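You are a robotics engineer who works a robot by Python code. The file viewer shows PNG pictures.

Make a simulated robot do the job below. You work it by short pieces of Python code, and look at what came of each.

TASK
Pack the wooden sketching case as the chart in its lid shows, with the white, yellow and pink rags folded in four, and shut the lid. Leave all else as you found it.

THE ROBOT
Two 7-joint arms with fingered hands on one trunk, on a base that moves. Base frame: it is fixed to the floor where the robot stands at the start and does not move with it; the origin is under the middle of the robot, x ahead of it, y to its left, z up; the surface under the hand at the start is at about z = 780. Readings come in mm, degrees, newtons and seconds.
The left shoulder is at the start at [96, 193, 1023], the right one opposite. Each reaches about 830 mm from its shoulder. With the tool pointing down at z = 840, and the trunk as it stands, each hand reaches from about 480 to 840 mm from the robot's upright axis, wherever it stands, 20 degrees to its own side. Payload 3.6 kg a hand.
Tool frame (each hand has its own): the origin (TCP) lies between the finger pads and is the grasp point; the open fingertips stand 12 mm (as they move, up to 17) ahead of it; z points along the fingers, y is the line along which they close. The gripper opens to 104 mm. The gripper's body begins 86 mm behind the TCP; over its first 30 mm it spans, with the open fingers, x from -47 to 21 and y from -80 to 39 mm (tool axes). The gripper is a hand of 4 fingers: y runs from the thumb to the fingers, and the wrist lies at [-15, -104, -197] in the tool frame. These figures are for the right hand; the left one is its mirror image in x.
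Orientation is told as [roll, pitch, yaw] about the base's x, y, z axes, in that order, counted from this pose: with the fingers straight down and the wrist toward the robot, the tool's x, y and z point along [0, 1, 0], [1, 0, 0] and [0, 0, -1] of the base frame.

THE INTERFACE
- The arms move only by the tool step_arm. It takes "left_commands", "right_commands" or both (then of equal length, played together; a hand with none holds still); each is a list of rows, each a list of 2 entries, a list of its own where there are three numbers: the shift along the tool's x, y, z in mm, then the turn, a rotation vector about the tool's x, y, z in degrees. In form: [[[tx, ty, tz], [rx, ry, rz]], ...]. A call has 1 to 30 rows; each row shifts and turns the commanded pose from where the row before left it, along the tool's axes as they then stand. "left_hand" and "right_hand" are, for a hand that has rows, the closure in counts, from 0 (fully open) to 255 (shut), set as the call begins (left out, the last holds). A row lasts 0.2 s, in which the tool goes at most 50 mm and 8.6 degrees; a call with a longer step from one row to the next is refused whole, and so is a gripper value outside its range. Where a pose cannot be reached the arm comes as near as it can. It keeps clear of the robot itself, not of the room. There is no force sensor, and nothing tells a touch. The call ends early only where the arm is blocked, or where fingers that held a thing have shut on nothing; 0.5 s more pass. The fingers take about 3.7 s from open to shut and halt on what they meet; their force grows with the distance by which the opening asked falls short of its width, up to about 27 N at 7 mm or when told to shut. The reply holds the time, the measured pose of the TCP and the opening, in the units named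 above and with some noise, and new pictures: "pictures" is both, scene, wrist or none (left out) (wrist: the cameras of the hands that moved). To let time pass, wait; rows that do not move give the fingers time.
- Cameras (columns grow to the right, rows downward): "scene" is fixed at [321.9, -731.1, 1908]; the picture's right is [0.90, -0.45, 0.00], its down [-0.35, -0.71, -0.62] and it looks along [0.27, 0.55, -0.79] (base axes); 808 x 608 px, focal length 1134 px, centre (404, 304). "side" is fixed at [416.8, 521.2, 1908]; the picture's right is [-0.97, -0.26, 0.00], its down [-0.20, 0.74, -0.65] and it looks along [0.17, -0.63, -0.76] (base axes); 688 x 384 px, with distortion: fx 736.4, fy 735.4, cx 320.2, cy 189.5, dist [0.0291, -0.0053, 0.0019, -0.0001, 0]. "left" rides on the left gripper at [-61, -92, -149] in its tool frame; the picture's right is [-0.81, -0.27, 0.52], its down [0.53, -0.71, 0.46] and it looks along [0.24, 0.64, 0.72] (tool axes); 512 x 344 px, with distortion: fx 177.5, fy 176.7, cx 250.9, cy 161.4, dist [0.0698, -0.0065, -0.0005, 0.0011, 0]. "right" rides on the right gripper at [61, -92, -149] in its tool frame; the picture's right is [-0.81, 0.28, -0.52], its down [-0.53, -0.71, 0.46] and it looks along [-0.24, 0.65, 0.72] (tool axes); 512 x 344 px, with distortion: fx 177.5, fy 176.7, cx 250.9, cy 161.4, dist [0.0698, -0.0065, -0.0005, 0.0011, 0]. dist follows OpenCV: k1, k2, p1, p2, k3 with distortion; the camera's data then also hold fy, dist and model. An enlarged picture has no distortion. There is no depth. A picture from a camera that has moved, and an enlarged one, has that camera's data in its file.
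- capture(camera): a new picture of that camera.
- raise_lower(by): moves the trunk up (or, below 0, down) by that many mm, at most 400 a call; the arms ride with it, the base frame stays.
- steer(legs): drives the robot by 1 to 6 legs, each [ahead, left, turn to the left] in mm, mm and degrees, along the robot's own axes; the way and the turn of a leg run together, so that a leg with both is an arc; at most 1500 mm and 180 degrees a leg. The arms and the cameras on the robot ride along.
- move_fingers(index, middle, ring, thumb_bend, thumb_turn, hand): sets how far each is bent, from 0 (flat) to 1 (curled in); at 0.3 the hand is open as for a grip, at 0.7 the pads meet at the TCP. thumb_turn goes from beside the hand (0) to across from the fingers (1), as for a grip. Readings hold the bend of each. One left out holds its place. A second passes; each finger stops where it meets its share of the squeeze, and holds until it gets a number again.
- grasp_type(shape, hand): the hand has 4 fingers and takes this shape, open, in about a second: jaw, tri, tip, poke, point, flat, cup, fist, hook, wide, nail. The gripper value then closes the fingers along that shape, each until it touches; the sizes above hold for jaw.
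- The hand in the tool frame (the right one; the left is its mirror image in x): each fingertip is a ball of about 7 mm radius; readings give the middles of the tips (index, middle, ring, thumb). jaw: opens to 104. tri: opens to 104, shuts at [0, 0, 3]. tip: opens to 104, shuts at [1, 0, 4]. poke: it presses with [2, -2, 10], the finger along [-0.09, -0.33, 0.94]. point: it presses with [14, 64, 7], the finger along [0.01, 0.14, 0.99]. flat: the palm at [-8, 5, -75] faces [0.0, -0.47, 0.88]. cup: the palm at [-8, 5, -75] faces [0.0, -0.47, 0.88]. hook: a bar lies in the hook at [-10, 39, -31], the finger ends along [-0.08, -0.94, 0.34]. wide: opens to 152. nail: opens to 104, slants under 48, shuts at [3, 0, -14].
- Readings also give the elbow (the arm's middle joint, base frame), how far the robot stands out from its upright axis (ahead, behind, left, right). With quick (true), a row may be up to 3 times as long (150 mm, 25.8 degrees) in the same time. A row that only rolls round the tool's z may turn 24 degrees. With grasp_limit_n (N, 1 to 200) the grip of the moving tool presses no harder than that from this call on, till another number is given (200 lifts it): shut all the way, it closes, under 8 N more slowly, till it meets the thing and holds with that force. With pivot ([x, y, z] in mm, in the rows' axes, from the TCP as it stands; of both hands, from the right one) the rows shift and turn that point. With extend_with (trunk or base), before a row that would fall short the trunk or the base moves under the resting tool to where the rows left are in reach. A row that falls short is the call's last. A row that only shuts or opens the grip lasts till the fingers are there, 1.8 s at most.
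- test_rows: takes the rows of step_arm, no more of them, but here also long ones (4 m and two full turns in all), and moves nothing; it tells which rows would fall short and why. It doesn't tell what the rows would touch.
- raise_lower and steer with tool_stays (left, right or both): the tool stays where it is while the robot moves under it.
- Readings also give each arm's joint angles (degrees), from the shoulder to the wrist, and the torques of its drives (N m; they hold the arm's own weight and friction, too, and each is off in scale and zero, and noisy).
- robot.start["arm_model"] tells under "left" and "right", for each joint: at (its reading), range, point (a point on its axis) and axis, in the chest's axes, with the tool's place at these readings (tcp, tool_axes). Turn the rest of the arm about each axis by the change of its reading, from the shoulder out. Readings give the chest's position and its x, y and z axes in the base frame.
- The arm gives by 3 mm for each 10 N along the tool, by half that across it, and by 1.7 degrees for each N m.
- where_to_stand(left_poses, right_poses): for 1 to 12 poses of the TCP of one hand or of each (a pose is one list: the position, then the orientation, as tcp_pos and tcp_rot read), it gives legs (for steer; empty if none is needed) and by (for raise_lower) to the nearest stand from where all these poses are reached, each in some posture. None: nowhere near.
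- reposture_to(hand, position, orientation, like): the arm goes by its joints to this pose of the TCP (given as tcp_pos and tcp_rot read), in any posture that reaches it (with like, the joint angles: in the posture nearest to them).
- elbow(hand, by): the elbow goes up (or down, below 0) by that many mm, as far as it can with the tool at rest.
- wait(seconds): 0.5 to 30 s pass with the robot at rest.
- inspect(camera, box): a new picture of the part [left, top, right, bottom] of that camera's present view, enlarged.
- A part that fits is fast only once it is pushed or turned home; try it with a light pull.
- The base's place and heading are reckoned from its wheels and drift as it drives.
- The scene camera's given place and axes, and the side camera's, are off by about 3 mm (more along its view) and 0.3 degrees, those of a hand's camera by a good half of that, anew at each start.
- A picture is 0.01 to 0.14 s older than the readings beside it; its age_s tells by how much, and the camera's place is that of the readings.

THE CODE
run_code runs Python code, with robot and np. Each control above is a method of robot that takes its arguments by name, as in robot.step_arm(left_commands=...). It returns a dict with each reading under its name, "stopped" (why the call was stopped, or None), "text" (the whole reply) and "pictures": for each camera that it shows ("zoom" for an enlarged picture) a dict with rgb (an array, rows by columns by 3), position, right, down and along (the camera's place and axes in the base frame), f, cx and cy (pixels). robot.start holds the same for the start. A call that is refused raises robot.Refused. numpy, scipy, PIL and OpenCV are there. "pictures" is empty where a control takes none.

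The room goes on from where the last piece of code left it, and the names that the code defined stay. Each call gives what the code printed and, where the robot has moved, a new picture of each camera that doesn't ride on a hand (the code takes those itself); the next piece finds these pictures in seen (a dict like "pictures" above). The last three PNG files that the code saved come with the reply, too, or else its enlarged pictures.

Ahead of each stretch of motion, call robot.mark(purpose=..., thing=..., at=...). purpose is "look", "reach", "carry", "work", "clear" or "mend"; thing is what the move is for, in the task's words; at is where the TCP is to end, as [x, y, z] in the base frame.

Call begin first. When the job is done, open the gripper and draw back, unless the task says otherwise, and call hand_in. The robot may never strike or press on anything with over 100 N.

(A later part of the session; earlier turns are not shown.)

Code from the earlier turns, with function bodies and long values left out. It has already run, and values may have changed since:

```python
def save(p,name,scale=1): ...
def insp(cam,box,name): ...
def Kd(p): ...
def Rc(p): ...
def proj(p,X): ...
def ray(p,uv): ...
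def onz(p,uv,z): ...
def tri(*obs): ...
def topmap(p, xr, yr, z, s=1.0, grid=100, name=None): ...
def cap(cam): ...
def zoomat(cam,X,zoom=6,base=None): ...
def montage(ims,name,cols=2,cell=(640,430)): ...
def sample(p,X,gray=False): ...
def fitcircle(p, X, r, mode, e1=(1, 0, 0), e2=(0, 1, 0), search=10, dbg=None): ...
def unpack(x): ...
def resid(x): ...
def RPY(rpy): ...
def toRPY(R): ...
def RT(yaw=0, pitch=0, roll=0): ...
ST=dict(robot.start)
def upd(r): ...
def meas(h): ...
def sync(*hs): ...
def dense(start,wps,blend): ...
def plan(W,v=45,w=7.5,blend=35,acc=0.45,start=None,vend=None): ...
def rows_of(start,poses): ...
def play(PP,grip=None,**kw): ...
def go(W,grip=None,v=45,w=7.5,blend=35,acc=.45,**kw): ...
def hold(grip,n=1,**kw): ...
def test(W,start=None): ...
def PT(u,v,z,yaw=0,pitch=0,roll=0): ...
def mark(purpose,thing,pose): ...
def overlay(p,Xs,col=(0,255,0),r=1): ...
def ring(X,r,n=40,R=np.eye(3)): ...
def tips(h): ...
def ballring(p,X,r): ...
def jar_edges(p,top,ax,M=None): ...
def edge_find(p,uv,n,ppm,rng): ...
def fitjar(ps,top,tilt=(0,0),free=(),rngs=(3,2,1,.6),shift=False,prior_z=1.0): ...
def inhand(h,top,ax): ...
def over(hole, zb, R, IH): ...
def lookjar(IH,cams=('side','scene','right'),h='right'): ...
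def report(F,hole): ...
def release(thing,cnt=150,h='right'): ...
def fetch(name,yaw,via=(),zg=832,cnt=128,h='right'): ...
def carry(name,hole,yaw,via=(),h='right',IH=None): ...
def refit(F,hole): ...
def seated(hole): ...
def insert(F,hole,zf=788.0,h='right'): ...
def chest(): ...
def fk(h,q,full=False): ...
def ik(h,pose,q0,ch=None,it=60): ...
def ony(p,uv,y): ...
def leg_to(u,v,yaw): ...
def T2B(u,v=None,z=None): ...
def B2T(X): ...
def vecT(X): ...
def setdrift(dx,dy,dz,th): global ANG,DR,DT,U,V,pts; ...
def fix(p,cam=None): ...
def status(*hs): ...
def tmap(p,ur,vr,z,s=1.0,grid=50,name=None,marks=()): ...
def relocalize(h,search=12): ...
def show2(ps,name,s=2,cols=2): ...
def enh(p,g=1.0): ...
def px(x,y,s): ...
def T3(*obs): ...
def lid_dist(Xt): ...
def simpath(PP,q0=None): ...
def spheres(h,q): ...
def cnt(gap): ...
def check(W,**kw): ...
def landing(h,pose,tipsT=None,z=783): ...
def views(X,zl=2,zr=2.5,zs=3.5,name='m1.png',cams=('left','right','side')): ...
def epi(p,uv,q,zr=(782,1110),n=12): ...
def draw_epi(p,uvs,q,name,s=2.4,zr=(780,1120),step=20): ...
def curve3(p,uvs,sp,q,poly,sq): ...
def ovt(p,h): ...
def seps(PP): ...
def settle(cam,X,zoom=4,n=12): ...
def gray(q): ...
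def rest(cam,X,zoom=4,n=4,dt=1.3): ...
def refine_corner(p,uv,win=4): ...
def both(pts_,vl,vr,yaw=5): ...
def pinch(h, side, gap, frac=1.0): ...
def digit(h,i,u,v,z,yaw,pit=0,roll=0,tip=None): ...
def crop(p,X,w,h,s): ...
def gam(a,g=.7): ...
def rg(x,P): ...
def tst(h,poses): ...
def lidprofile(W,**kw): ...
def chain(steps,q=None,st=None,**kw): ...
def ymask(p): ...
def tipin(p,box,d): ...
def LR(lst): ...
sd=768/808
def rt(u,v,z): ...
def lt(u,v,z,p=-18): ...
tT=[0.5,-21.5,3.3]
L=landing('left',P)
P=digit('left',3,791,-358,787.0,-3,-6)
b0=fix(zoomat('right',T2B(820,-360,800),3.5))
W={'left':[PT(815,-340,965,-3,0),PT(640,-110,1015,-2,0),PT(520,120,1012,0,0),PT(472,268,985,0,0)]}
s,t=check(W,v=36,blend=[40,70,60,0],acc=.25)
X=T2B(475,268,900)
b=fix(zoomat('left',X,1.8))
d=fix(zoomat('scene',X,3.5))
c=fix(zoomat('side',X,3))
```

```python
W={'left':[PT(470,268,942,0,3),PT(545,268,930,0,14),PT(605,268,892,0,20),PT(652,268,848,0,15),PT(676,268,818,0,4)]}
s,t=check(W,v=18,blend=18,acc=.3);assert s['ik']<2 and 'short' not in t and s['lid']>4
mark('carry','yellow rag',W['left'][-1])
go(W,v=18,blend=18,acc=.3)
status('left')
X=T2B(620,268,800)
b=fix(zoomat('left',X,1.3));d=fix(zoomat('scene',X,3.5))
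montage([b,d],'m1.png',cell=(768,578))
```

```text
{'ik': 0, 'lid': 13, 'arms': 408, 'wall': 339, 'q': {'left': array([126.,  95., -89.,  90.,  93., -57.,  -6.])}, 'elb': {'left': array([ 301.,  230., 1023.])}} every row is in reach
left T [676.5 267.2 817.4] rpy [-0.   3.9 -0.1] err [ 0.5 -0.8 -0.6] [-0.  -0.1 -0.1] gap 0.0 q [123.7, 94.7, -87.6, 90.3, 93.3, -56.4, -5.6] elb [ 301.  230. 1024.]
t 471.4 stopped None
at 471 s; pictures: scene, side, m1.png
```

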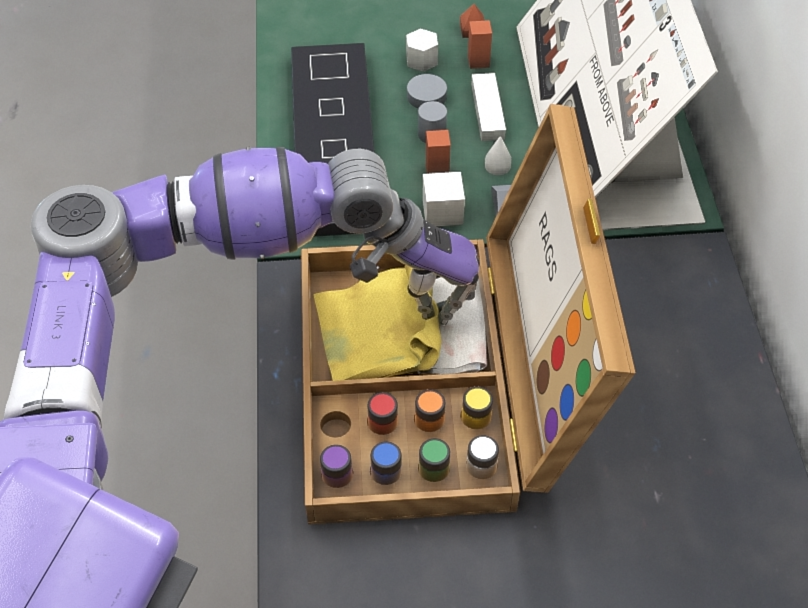

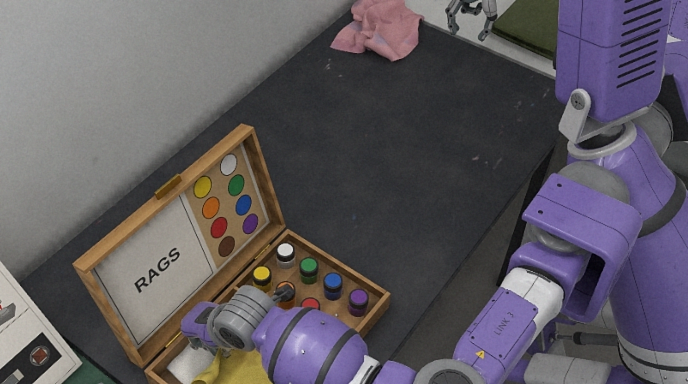

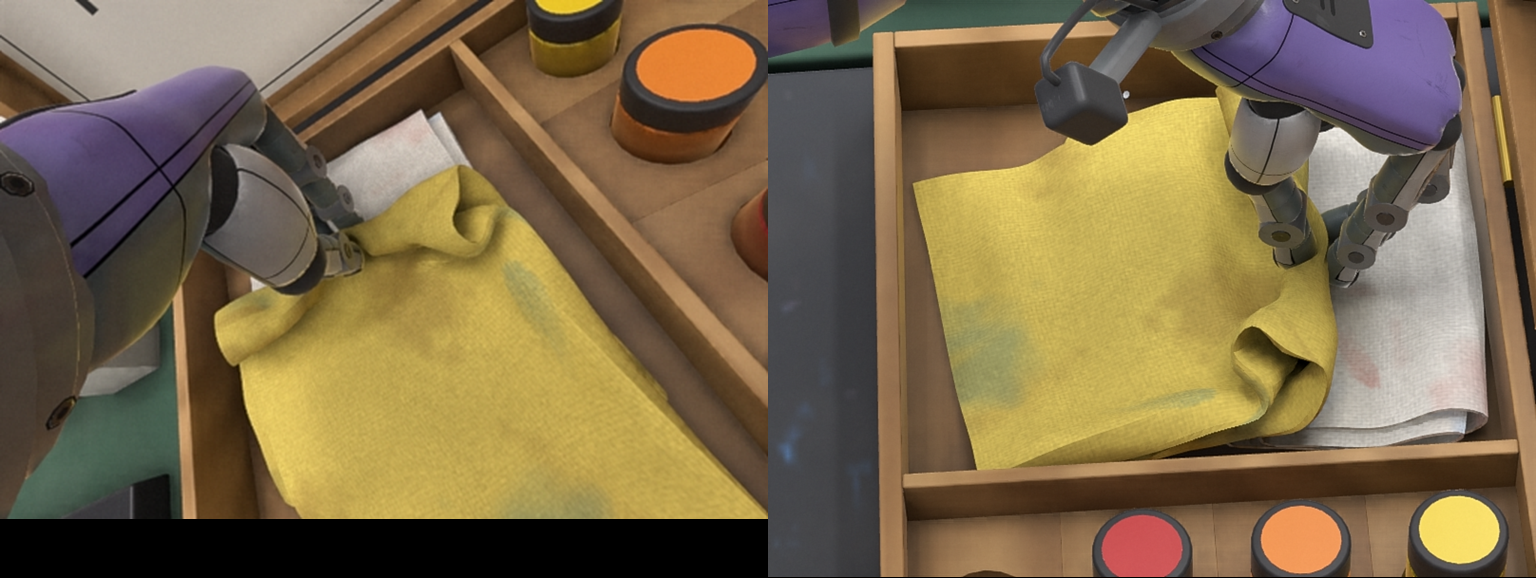

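```python
mark('clear','yellow rag',PT(668,268,880,0,3))
play({'left':[PT(675,268,818,0,3),PT(673,268,818,0,2),PT(673,268,819,0,1),PT(673,268,821,0,0)]},{'left':cnt(20)})
go({'left':[PT(673,268,845,0,0),PT(660,262,885,0,0)]},v=22,blend=12)
status('left')
b=fix(zoomat('left',X,1.5));d=fix(zoomat('scene',X,3.5))
montage([b,d],'m1.png',cell=(768,578))
tmap(d,(500,750),(150,390),800,s=3,name='t.png');
```

```text
left T [660.1 261.9 884.3] rpy [-0.2 -0.1 -0. ] err [ 0.1 -0.1 -0.7] [-0.2 -0.  -0. ] gap 23.0 q [131.3, 99.2, -83.2, 95.6, 93.2, -64.4, -4.2] elb [ 276.  229. 1025.]
t 474.2 stopped None
at 474 s; pictures: scene, side, m1.png, t.png
```

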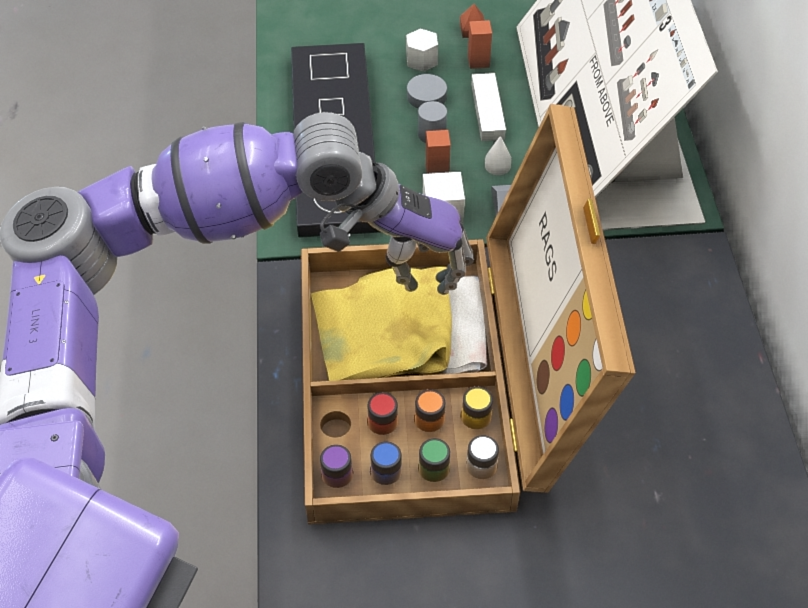

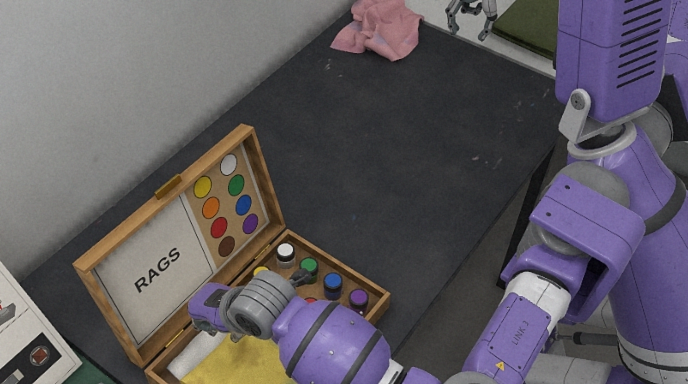

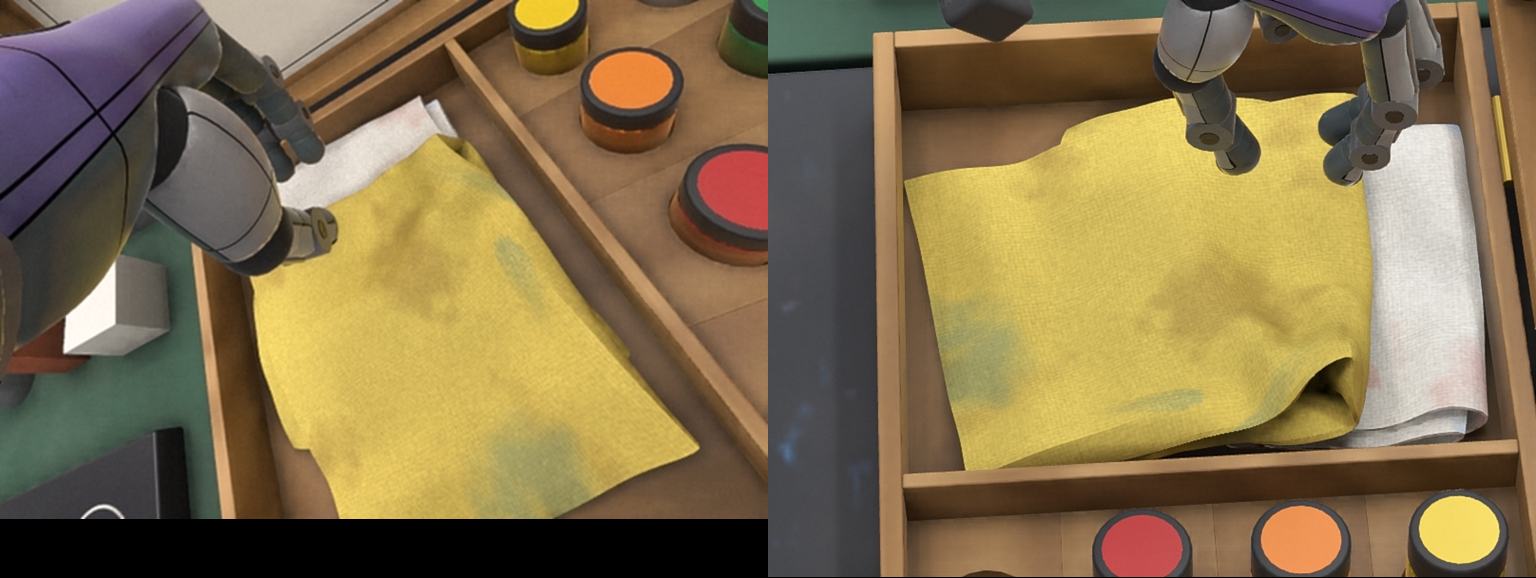

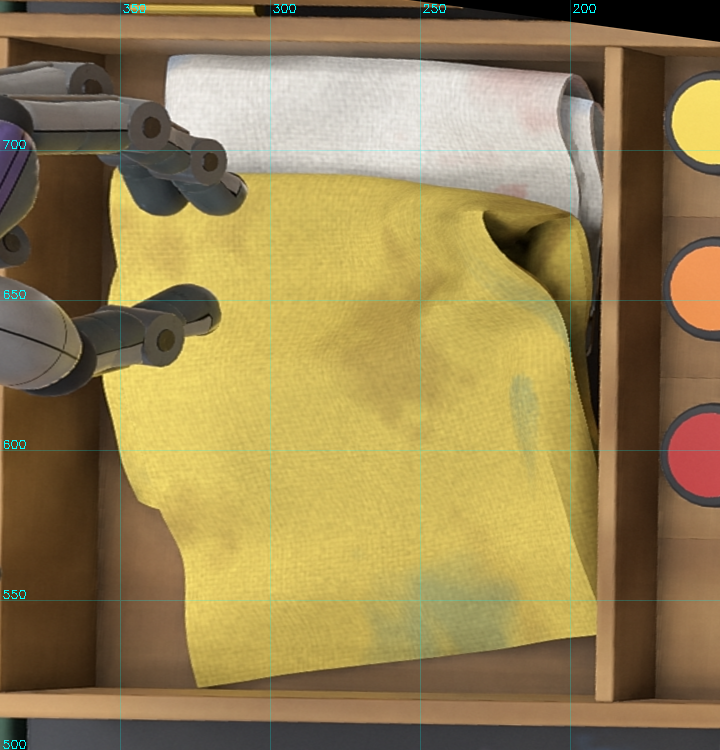

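```python
for nm,uv in[('lower crease end',(630,355)),('upper crease end',(698,449)),('D',(296,447))]: print(nm,B2T(onz(b,px(*uv,1.5),796)).round(1))
z1=fix(zoomat('left',T2B(620,195,797),2.6));z2=fix(zoomat('left',T2B(600,345,797),3));z3=fix(zoomat('scene',T2B(640,205,800),6));z4=fix(zoomat('side',T2B(660,335,800),6))
montage([enh(z1),enh(z2),gam(z3['rgb']),enh(z4)],'m1.png',cell=(768,540))
```

```text
lower crease end [569.5 187.5 796.1]
upper crease end [538.8 187.5 796.1]
D [583.4 348.3 796.1]
at 474 s; pictures: m1.png
```

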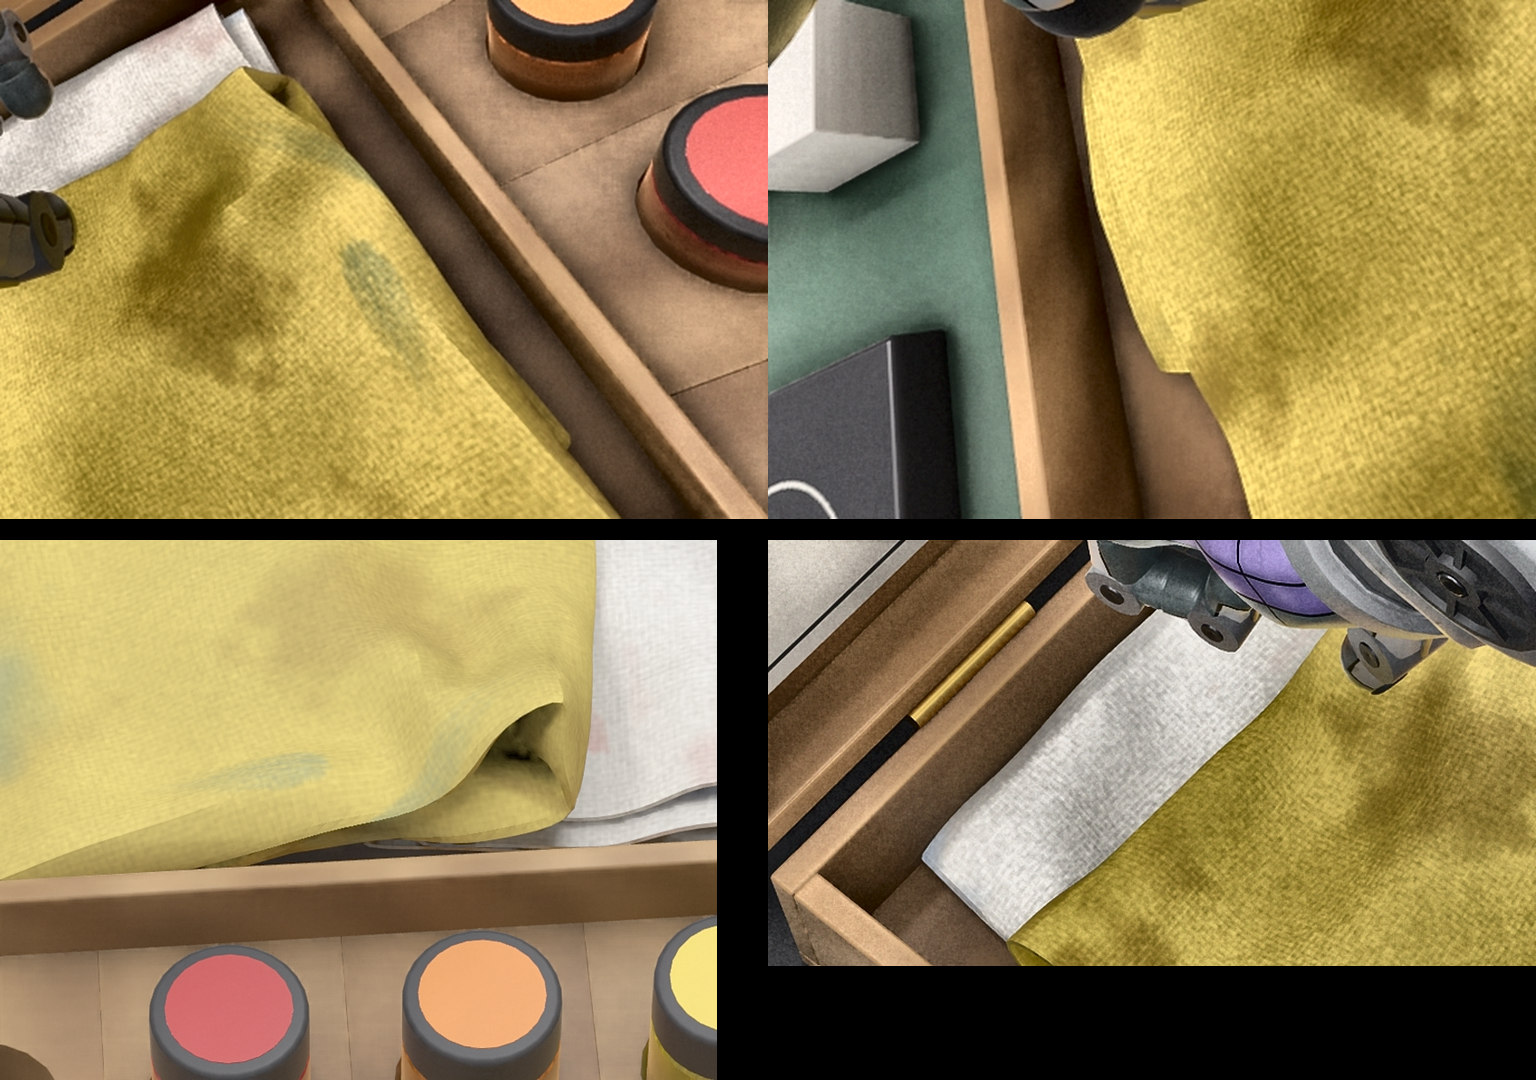

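```python
P=PT(551,262,798.5,85,-0.5)
W={'left':[PT(620,262,890,30,0),PT(556,262,860,80,-.5),(P[0]+[0,0,20],P[1])]}
s,t=check({'left':W['left']+[P]},blend=[30,15,1,0])
chain([('a',{'left':W['left']+[P]}),('b',{'left':[PT(560,262,822,85,0),PT(596,264,825,85,0),PT(596,264,812,85,0)]}),('c',{'left':[PT(690,262,880,85,0)]})]);
```

```text
{'ik': 0, 'lid': 51, 'arms': 412, 'wall': 362, 'q': {'left': array([121., 105., -91., 124.,  51., -94., 105.])}, 'elb': {'left': array([ 247.,  226., 1027.])}} every row is in reach
a {'ik': 0, 'lid': 51, 'arms': 412, 'wall': 362, 'q': {'left': array([122., 105., -91., 124.,  51., -94., 105.])}, 'elb': {'left': array([ 247.,  226., 1027.])}}
b {'ik': 0, 'lid': 99, 'arms': 413, 'wall': 401, 'q': {'left': array([123.,  97., -89., 116.,  53., -96., 103.])}, 'elb': {'left': array([ 291.,  230., 1024.])}}
c {'ik': 0, 'lid': 26, 'arms': 411, 'wall': 307, 'q': {'left': array([ 129.,   79.,  -83.,   97.,   54., -105.,   95.])}, 'elb': {'left': array([ 386.,  218., 1030.])}}
at 474 s; pictures: scene, side
```

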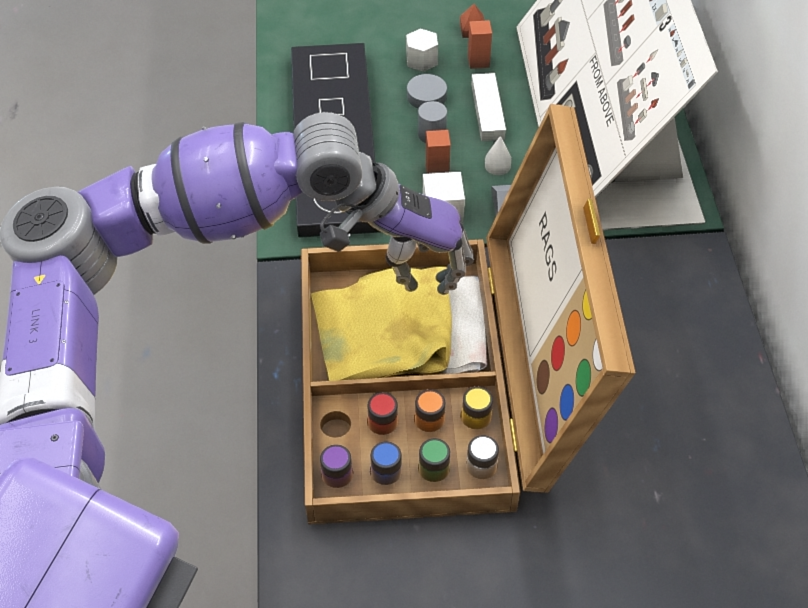

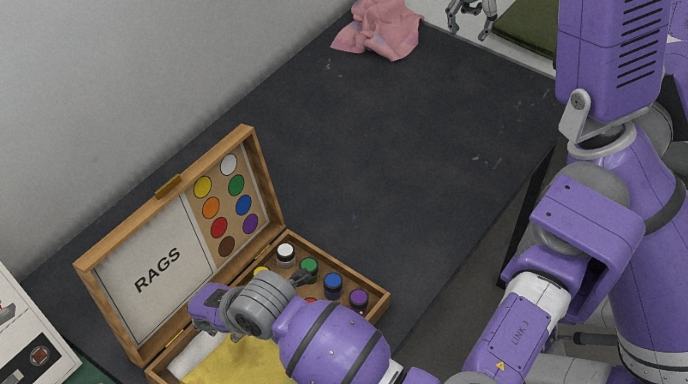

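```python
mark('mend','yellow rag',P)
go(W,{'left':cnt(38)},v=[35,35,20],blend=[30,15,0])
L=landing('left',P,z=792)
b0=fix(zoomat('left',T2B(560,262,792),1.6));d0=fix(zoomat('side',T2B(560,262,792),4))
montage([overlay(b0,L),overlay(d0,L)],'m1.png',cell=(768,540))
```

```text
[[561.1 287.5 795.1]
 [548.  235.  795.4]]
at 478 s; pictures: scene, side, m1.png
```

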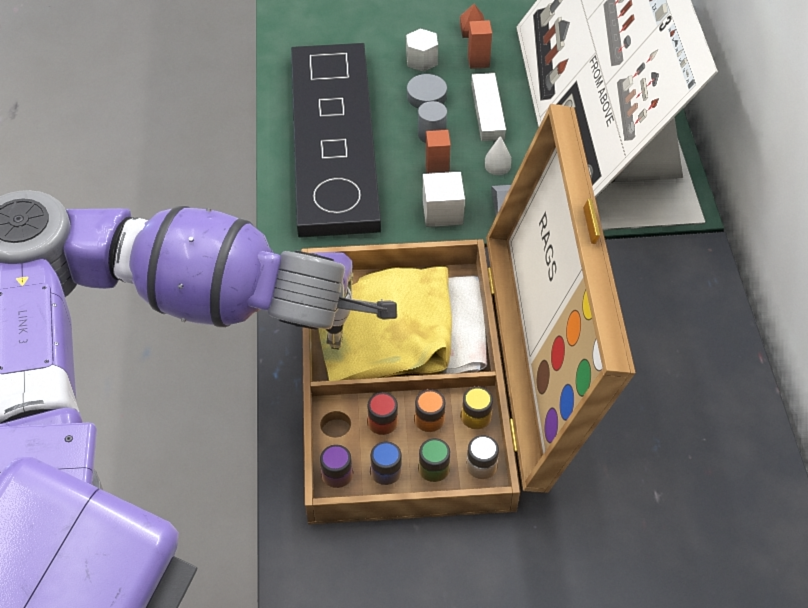

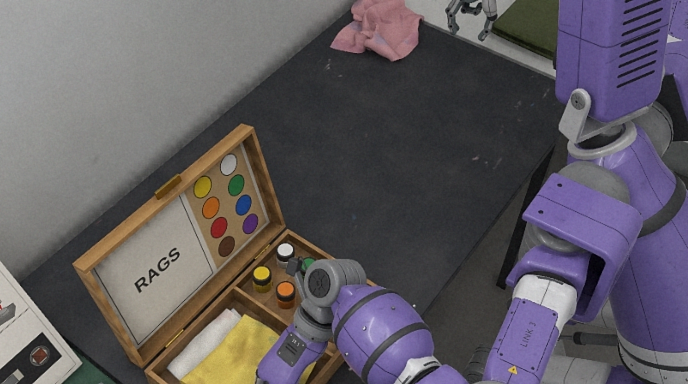

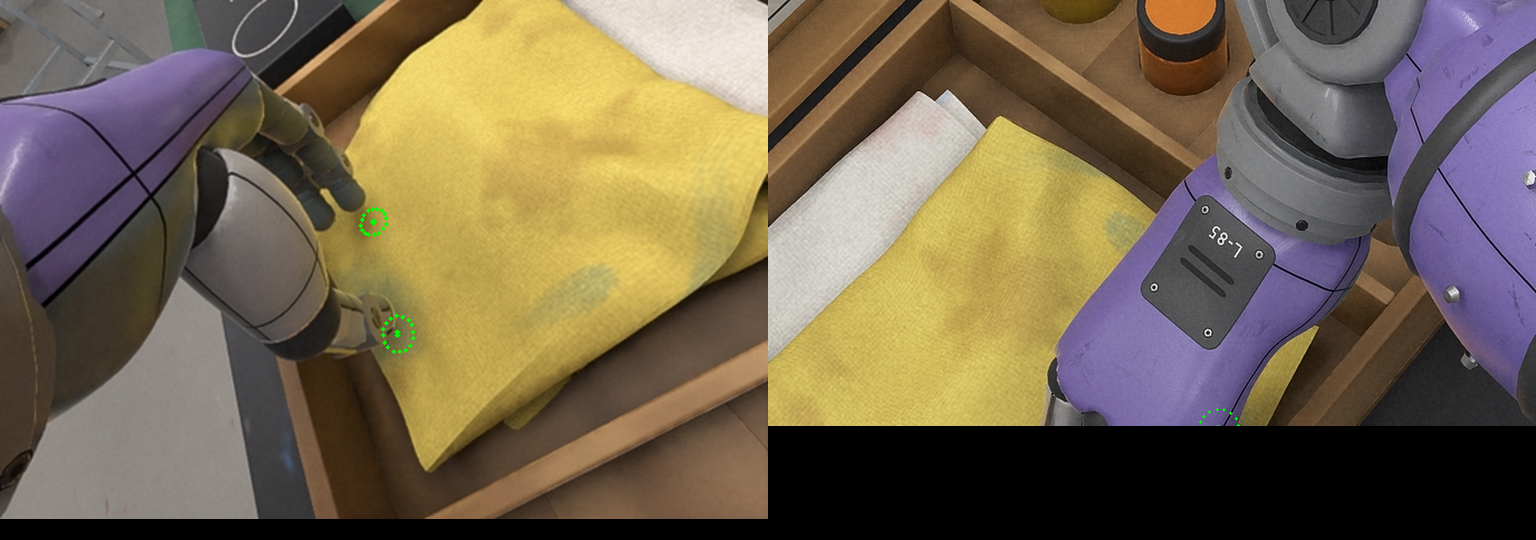

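```python
P=PT(551,262,798.8,91,-0.5)
go({'left':[P]},v=12)
print(B2T(tips('left')).round(1))
pinch('left',0,38)
print(ST['left_fingertips'])
b0=fix(zoomat('left',T2B(600,262,800),1.2))
mark('work','yellow rag',PT(590,264,825))
go({'left':[PT(556,262,822,91,0),PT(590,264,828,91,0)]},v=10,blend=10)
status('left')
b=fix(zoomat('left',T2B(620,262,800),1.2));d=fix(zoomat('scene',T2B(620,268,800),3.5));c=fix(zoomat('side',T2B(640,262,792),4))
montage([b0,b,d,c],'m1.png',cell=(768,540))
```

```text
[[559.8 288.2 797. ]
 [543.1 288.8 796.5]
 [527.4 254.2 856.5]
 [553.4 234.4 798.1]]
[[-8.9, 0.5, 3.9], [8.8, 3.8, 4.6], [25.4, -3.9, -66.6], [1.2, -11.8, 3.3]]
left T [591.4 263.7 827. ] rpy [ 0.   0.  91.1] err [ 1.4 -0.3 -1. ] [0.  0.  0.1] gap 0.0 q [123.2, 95.2, -86.6, 115.5, 55.2, -102.4, 107.2] elb [ 298.  230. 1025.]
t 484.5 stopped None
at 485 s; pictures: scene, side, m1.png
```

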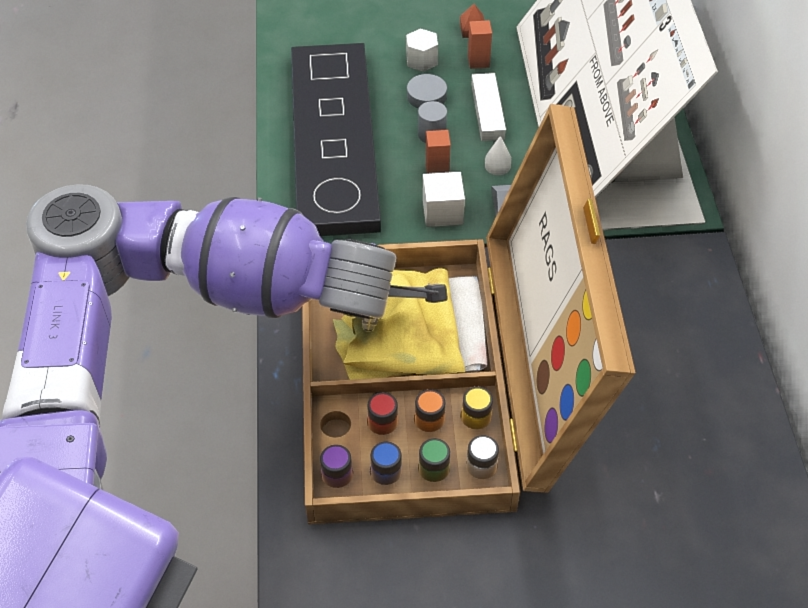

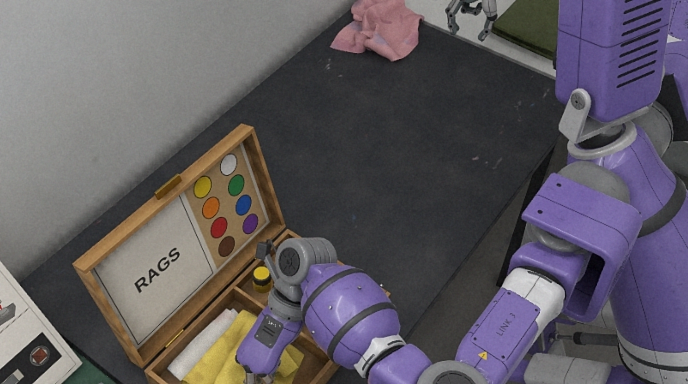

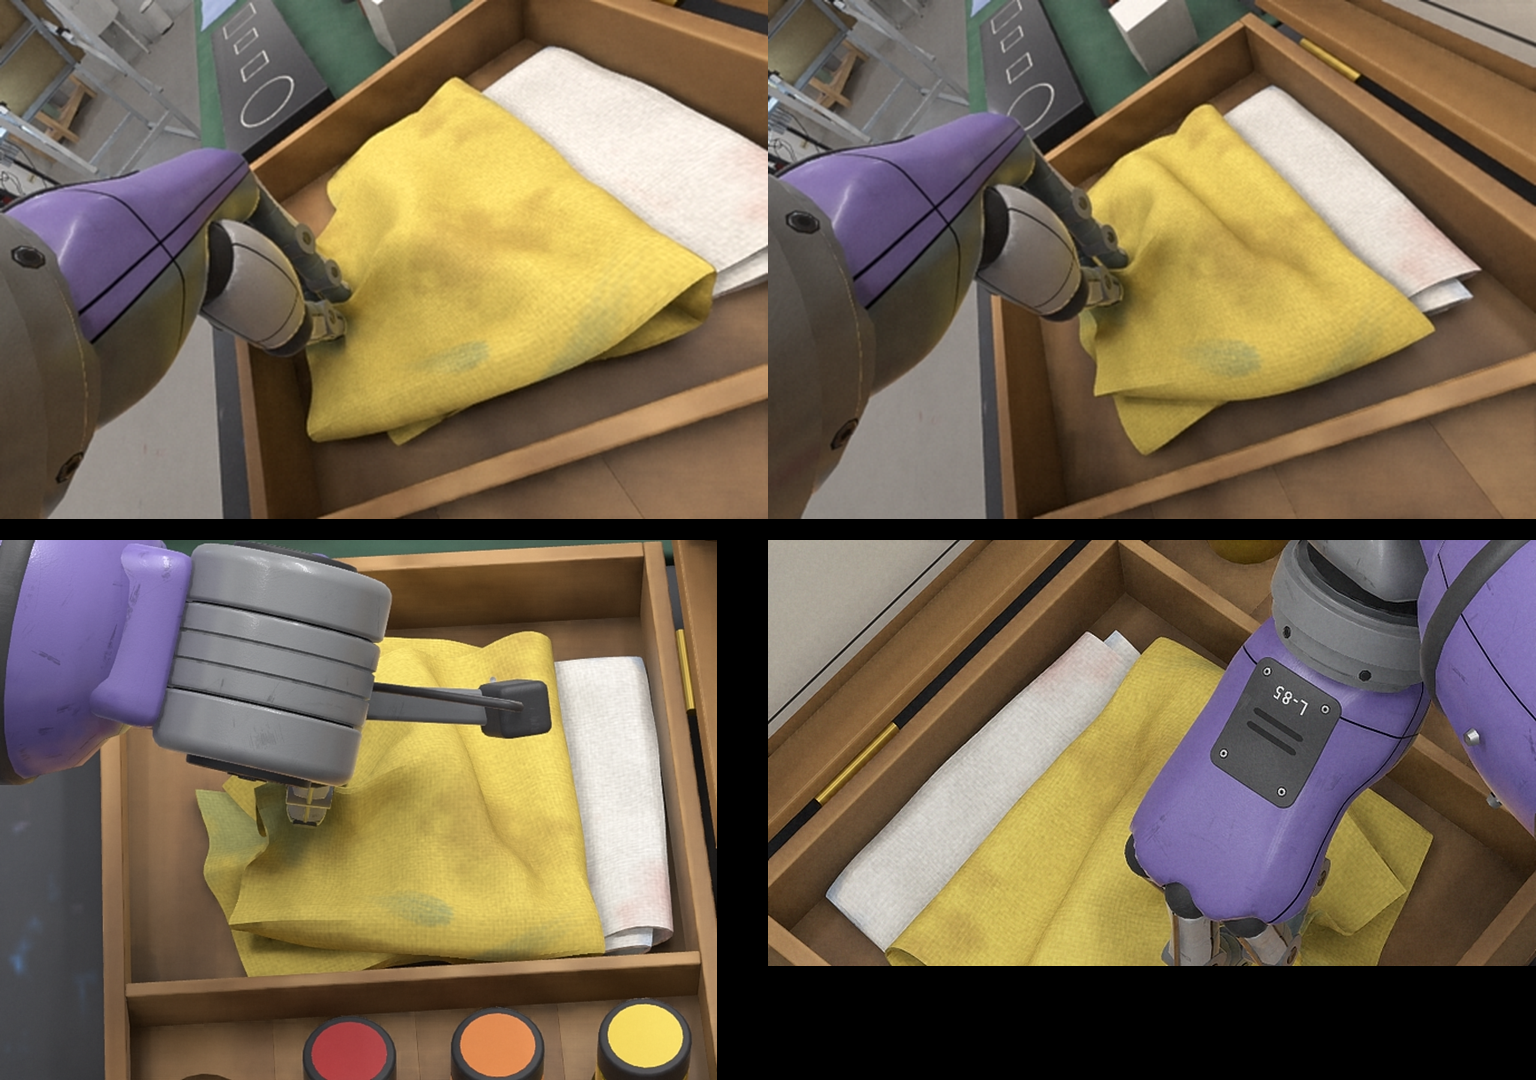

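```python
go({'left':[PT(595,265,822,84,0),PT(590,265,810,84,-.5)]},v=10,blend=4)
mark('clear','yellow rag',PT(600,262,900,60))
hold({'left':cnt(38)},7)
go({'left':[PT(590,265,840,84,0),PT(590,235,900,60,0)]},v=[16,30],blend=15)
status('left')
b=fix(zoomat('left',T2B(620,268,800),1.5));d=fix(zoomat('scene',T2B(620,268,800),3.5));c=fix(zoomat('side',T2B(640,262,792),4))
montage([b,d,c],'m1.png',cell=(768,540))
```

```text
left T [591.1 234.9 899.1] rpy [-0.2  0.1 59.8] err [ 1.1 -0.1 -0.9] [-0.2 -0.  -0.2] gap 39.8 q [130.2, 103.1, -77.7, 123.7, 61.6, -95.1, 75.0] elb [ 254.  227. 1026.]
t 490.2 stopped None
at 490 s; pictures: scene, side, m1.png
```

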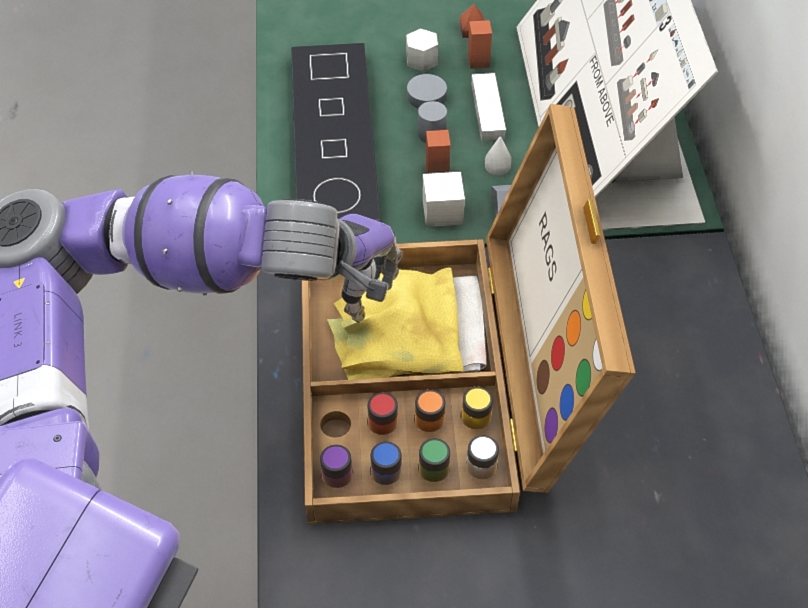

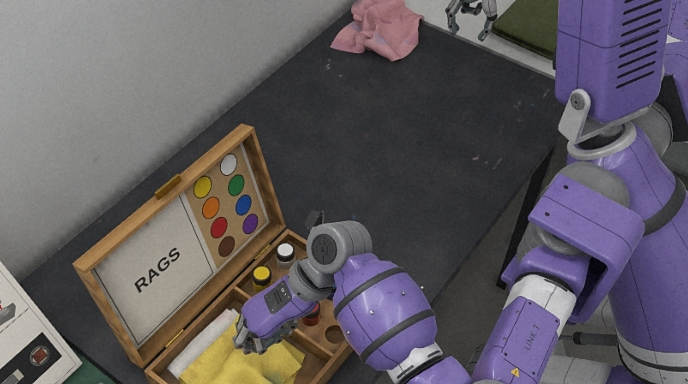

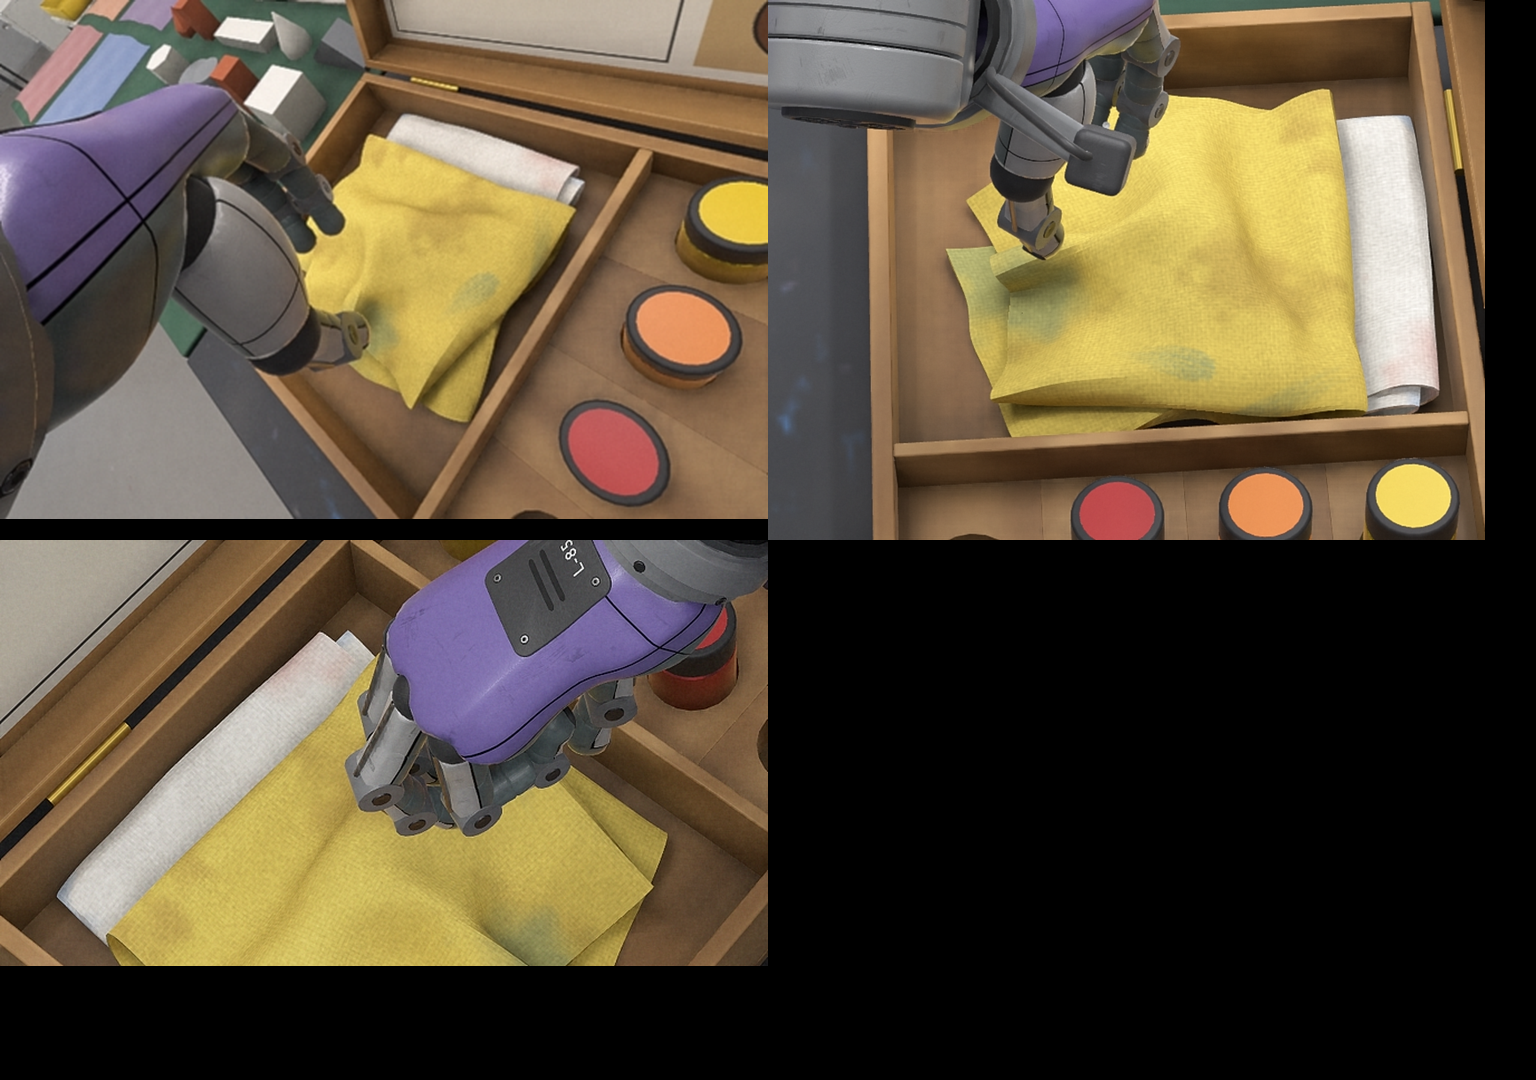

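```python
W={'left':[PT(560,140,945,35,0),PT(545,30,960,15,0)]}
s,t=check(W,v=35,blend=40);assert s['ik']<2 and 'short' not in t
mark('clear','yellow rag',W['left'][-1])
go(W,v=35,blend=40)
b=fix(zoomat('left',T2B(610,268,800),4));d=fix(zoomat('scene',T2B(610,268,800),5));c=fix(zoomat('side',T2B(620,280,792),4.5))
montage([enh(b),enh(d),enh(c),tmap(d,(510,740),(160,380),800,s=2.4)],'m1.png',cell=(768,578))
```

```text
{'ik': np.float64(21.4), 'lid': 143, 'arms': 413, 'wall': 451, 'q': {'left': array([ 136.,   94.,  -58.,  142.,   94., -100.,   61.])}, 'elb': {'left': array([ 300.,  230., 1038.])}} left hand would fall short: row 7, 8 (row 7: joint 4 at its end (1 is at the shoulder); short by 23.0 mm and 4.0 degrees; the last pose is in reach with the trunk moved by -50.0 mm; with extend_with the robot looks for a place from which the rows are in reach)
Traceback (most recent call last):
  File "code172", line 2, in <module>
    s,t=check(W,v=35,blend=40);assert s['ik']<2 and 'short' not in t
                                      ^^^^^^^^^^^^^^^^^^^^^^^^^^^^^^
AssertionError
at 490 s; pictures: scene, side
```

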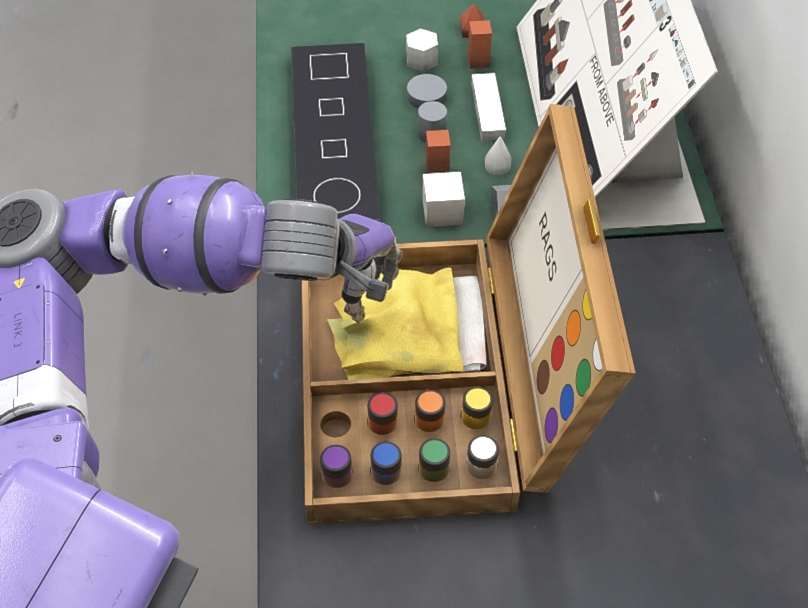

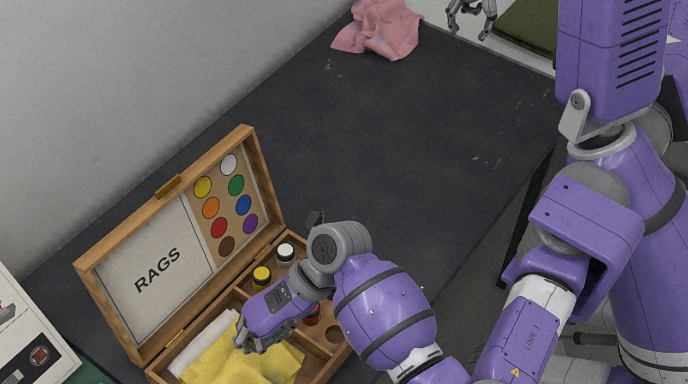

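```python
W={'left':[PT(490,262,935,10,0)]}
s,t=check(W,v=35,blend=40);assert s['ik']<2 and 'short' not in t
mark('look','yellow rag',W['left'][-1])
go(W,v=35,blend=40)
b=fix(zoomat('left',T2B(600,268,800),3));d=fix(zoomat('scene',T2B(610,268,800),5));c=fix(zoomat('side',T2B(620,280,792),4.5))
montage([enh(b),enh(d),enh(c),tmap(d,(510,740),(160,380),800,s=2.4)],'m1.png',cell=(768,578))
```

```text
{'ik': 0, 'lid': 144, 'arms': 406, 'wall': 452, 'q': {'left': array([139., 126., -73., 116.,  95., -81.,  -0.])}, 'elb': {'left': array([140., 186., 996.])}} every row is in reach
at 492 s; pictures: scene, side, m1.png
```

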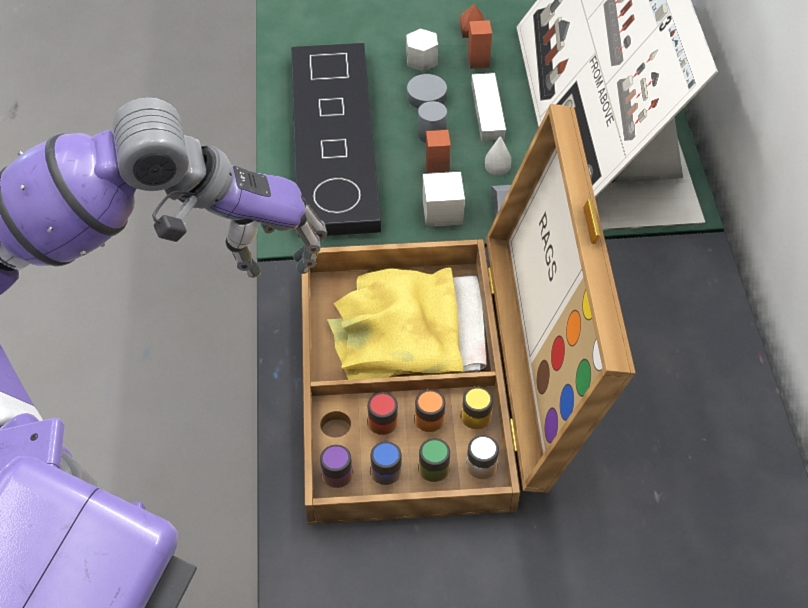

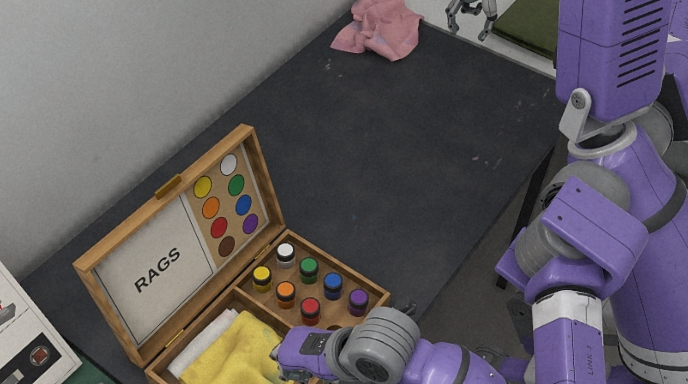

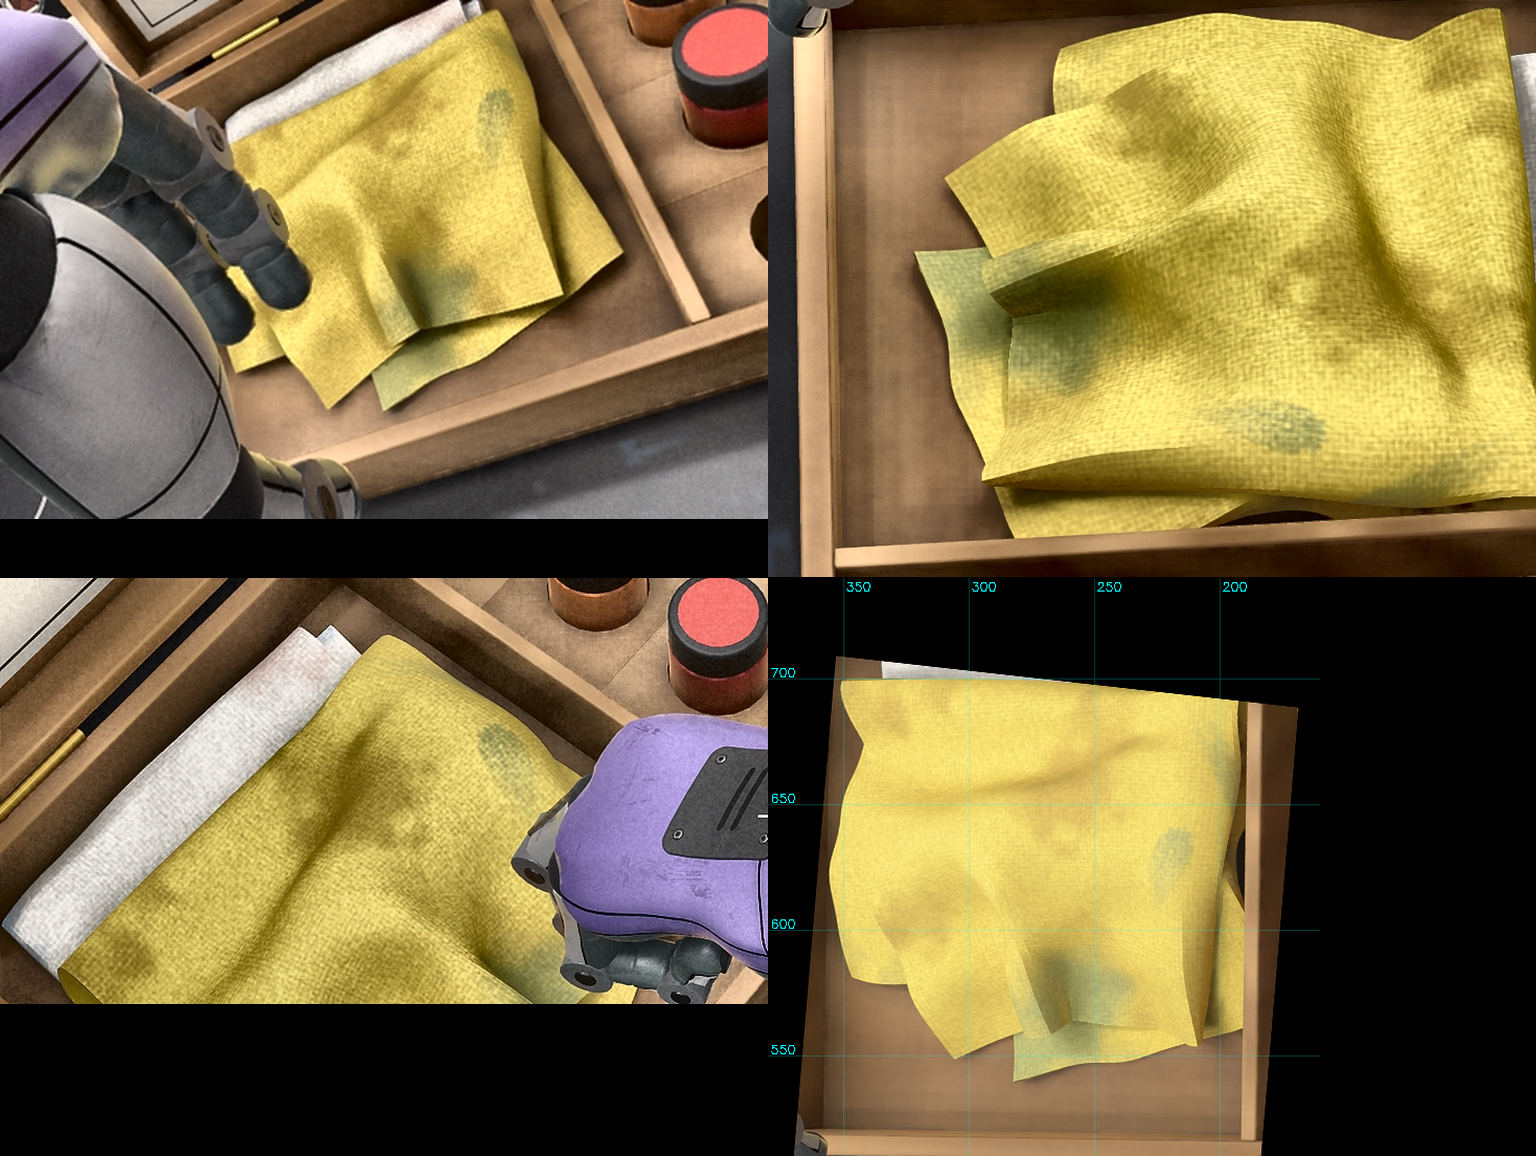

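```python
for nm,l_,r_ in[('pleat top front',(387,347),(982,265)),('pleat foot R',(422,329),(1013,317)),('A',(329,408),(945,178)),('C',(383,411),(914,252)),('top crease end',(563,295),(982,481)),('D',(237,372),(1058,50))]:
    print(nm);T3((b,px(*l_,1.5)),(d,px(r_[0]-768,r_[1],sd)))
z1=fix(zoomat('left',T2B(570,272,803),6));z2=fix(zoomat('scene',T2B(575,272,803),6))
montage([enh(z1),enh(z2)],'m1.png',cell=(768,578))
```

```text
pleat top front
[558.3 276.8 802.7] [2.1, 2.1]
pleat foot R
[564.9 264.  795.2] [1.1, 1.1]
A
[548.9 312.5 792. ] [0.4, 0.4]
C
[540.  290.1 790.6] [0.6, 0.6]
top crease end
[554.2 208.8 800.8] [0.4, 0.4]
D
[581.  353.4 792.4] [0.6, 0.6]
at 492 s; pictures: m1.png
```

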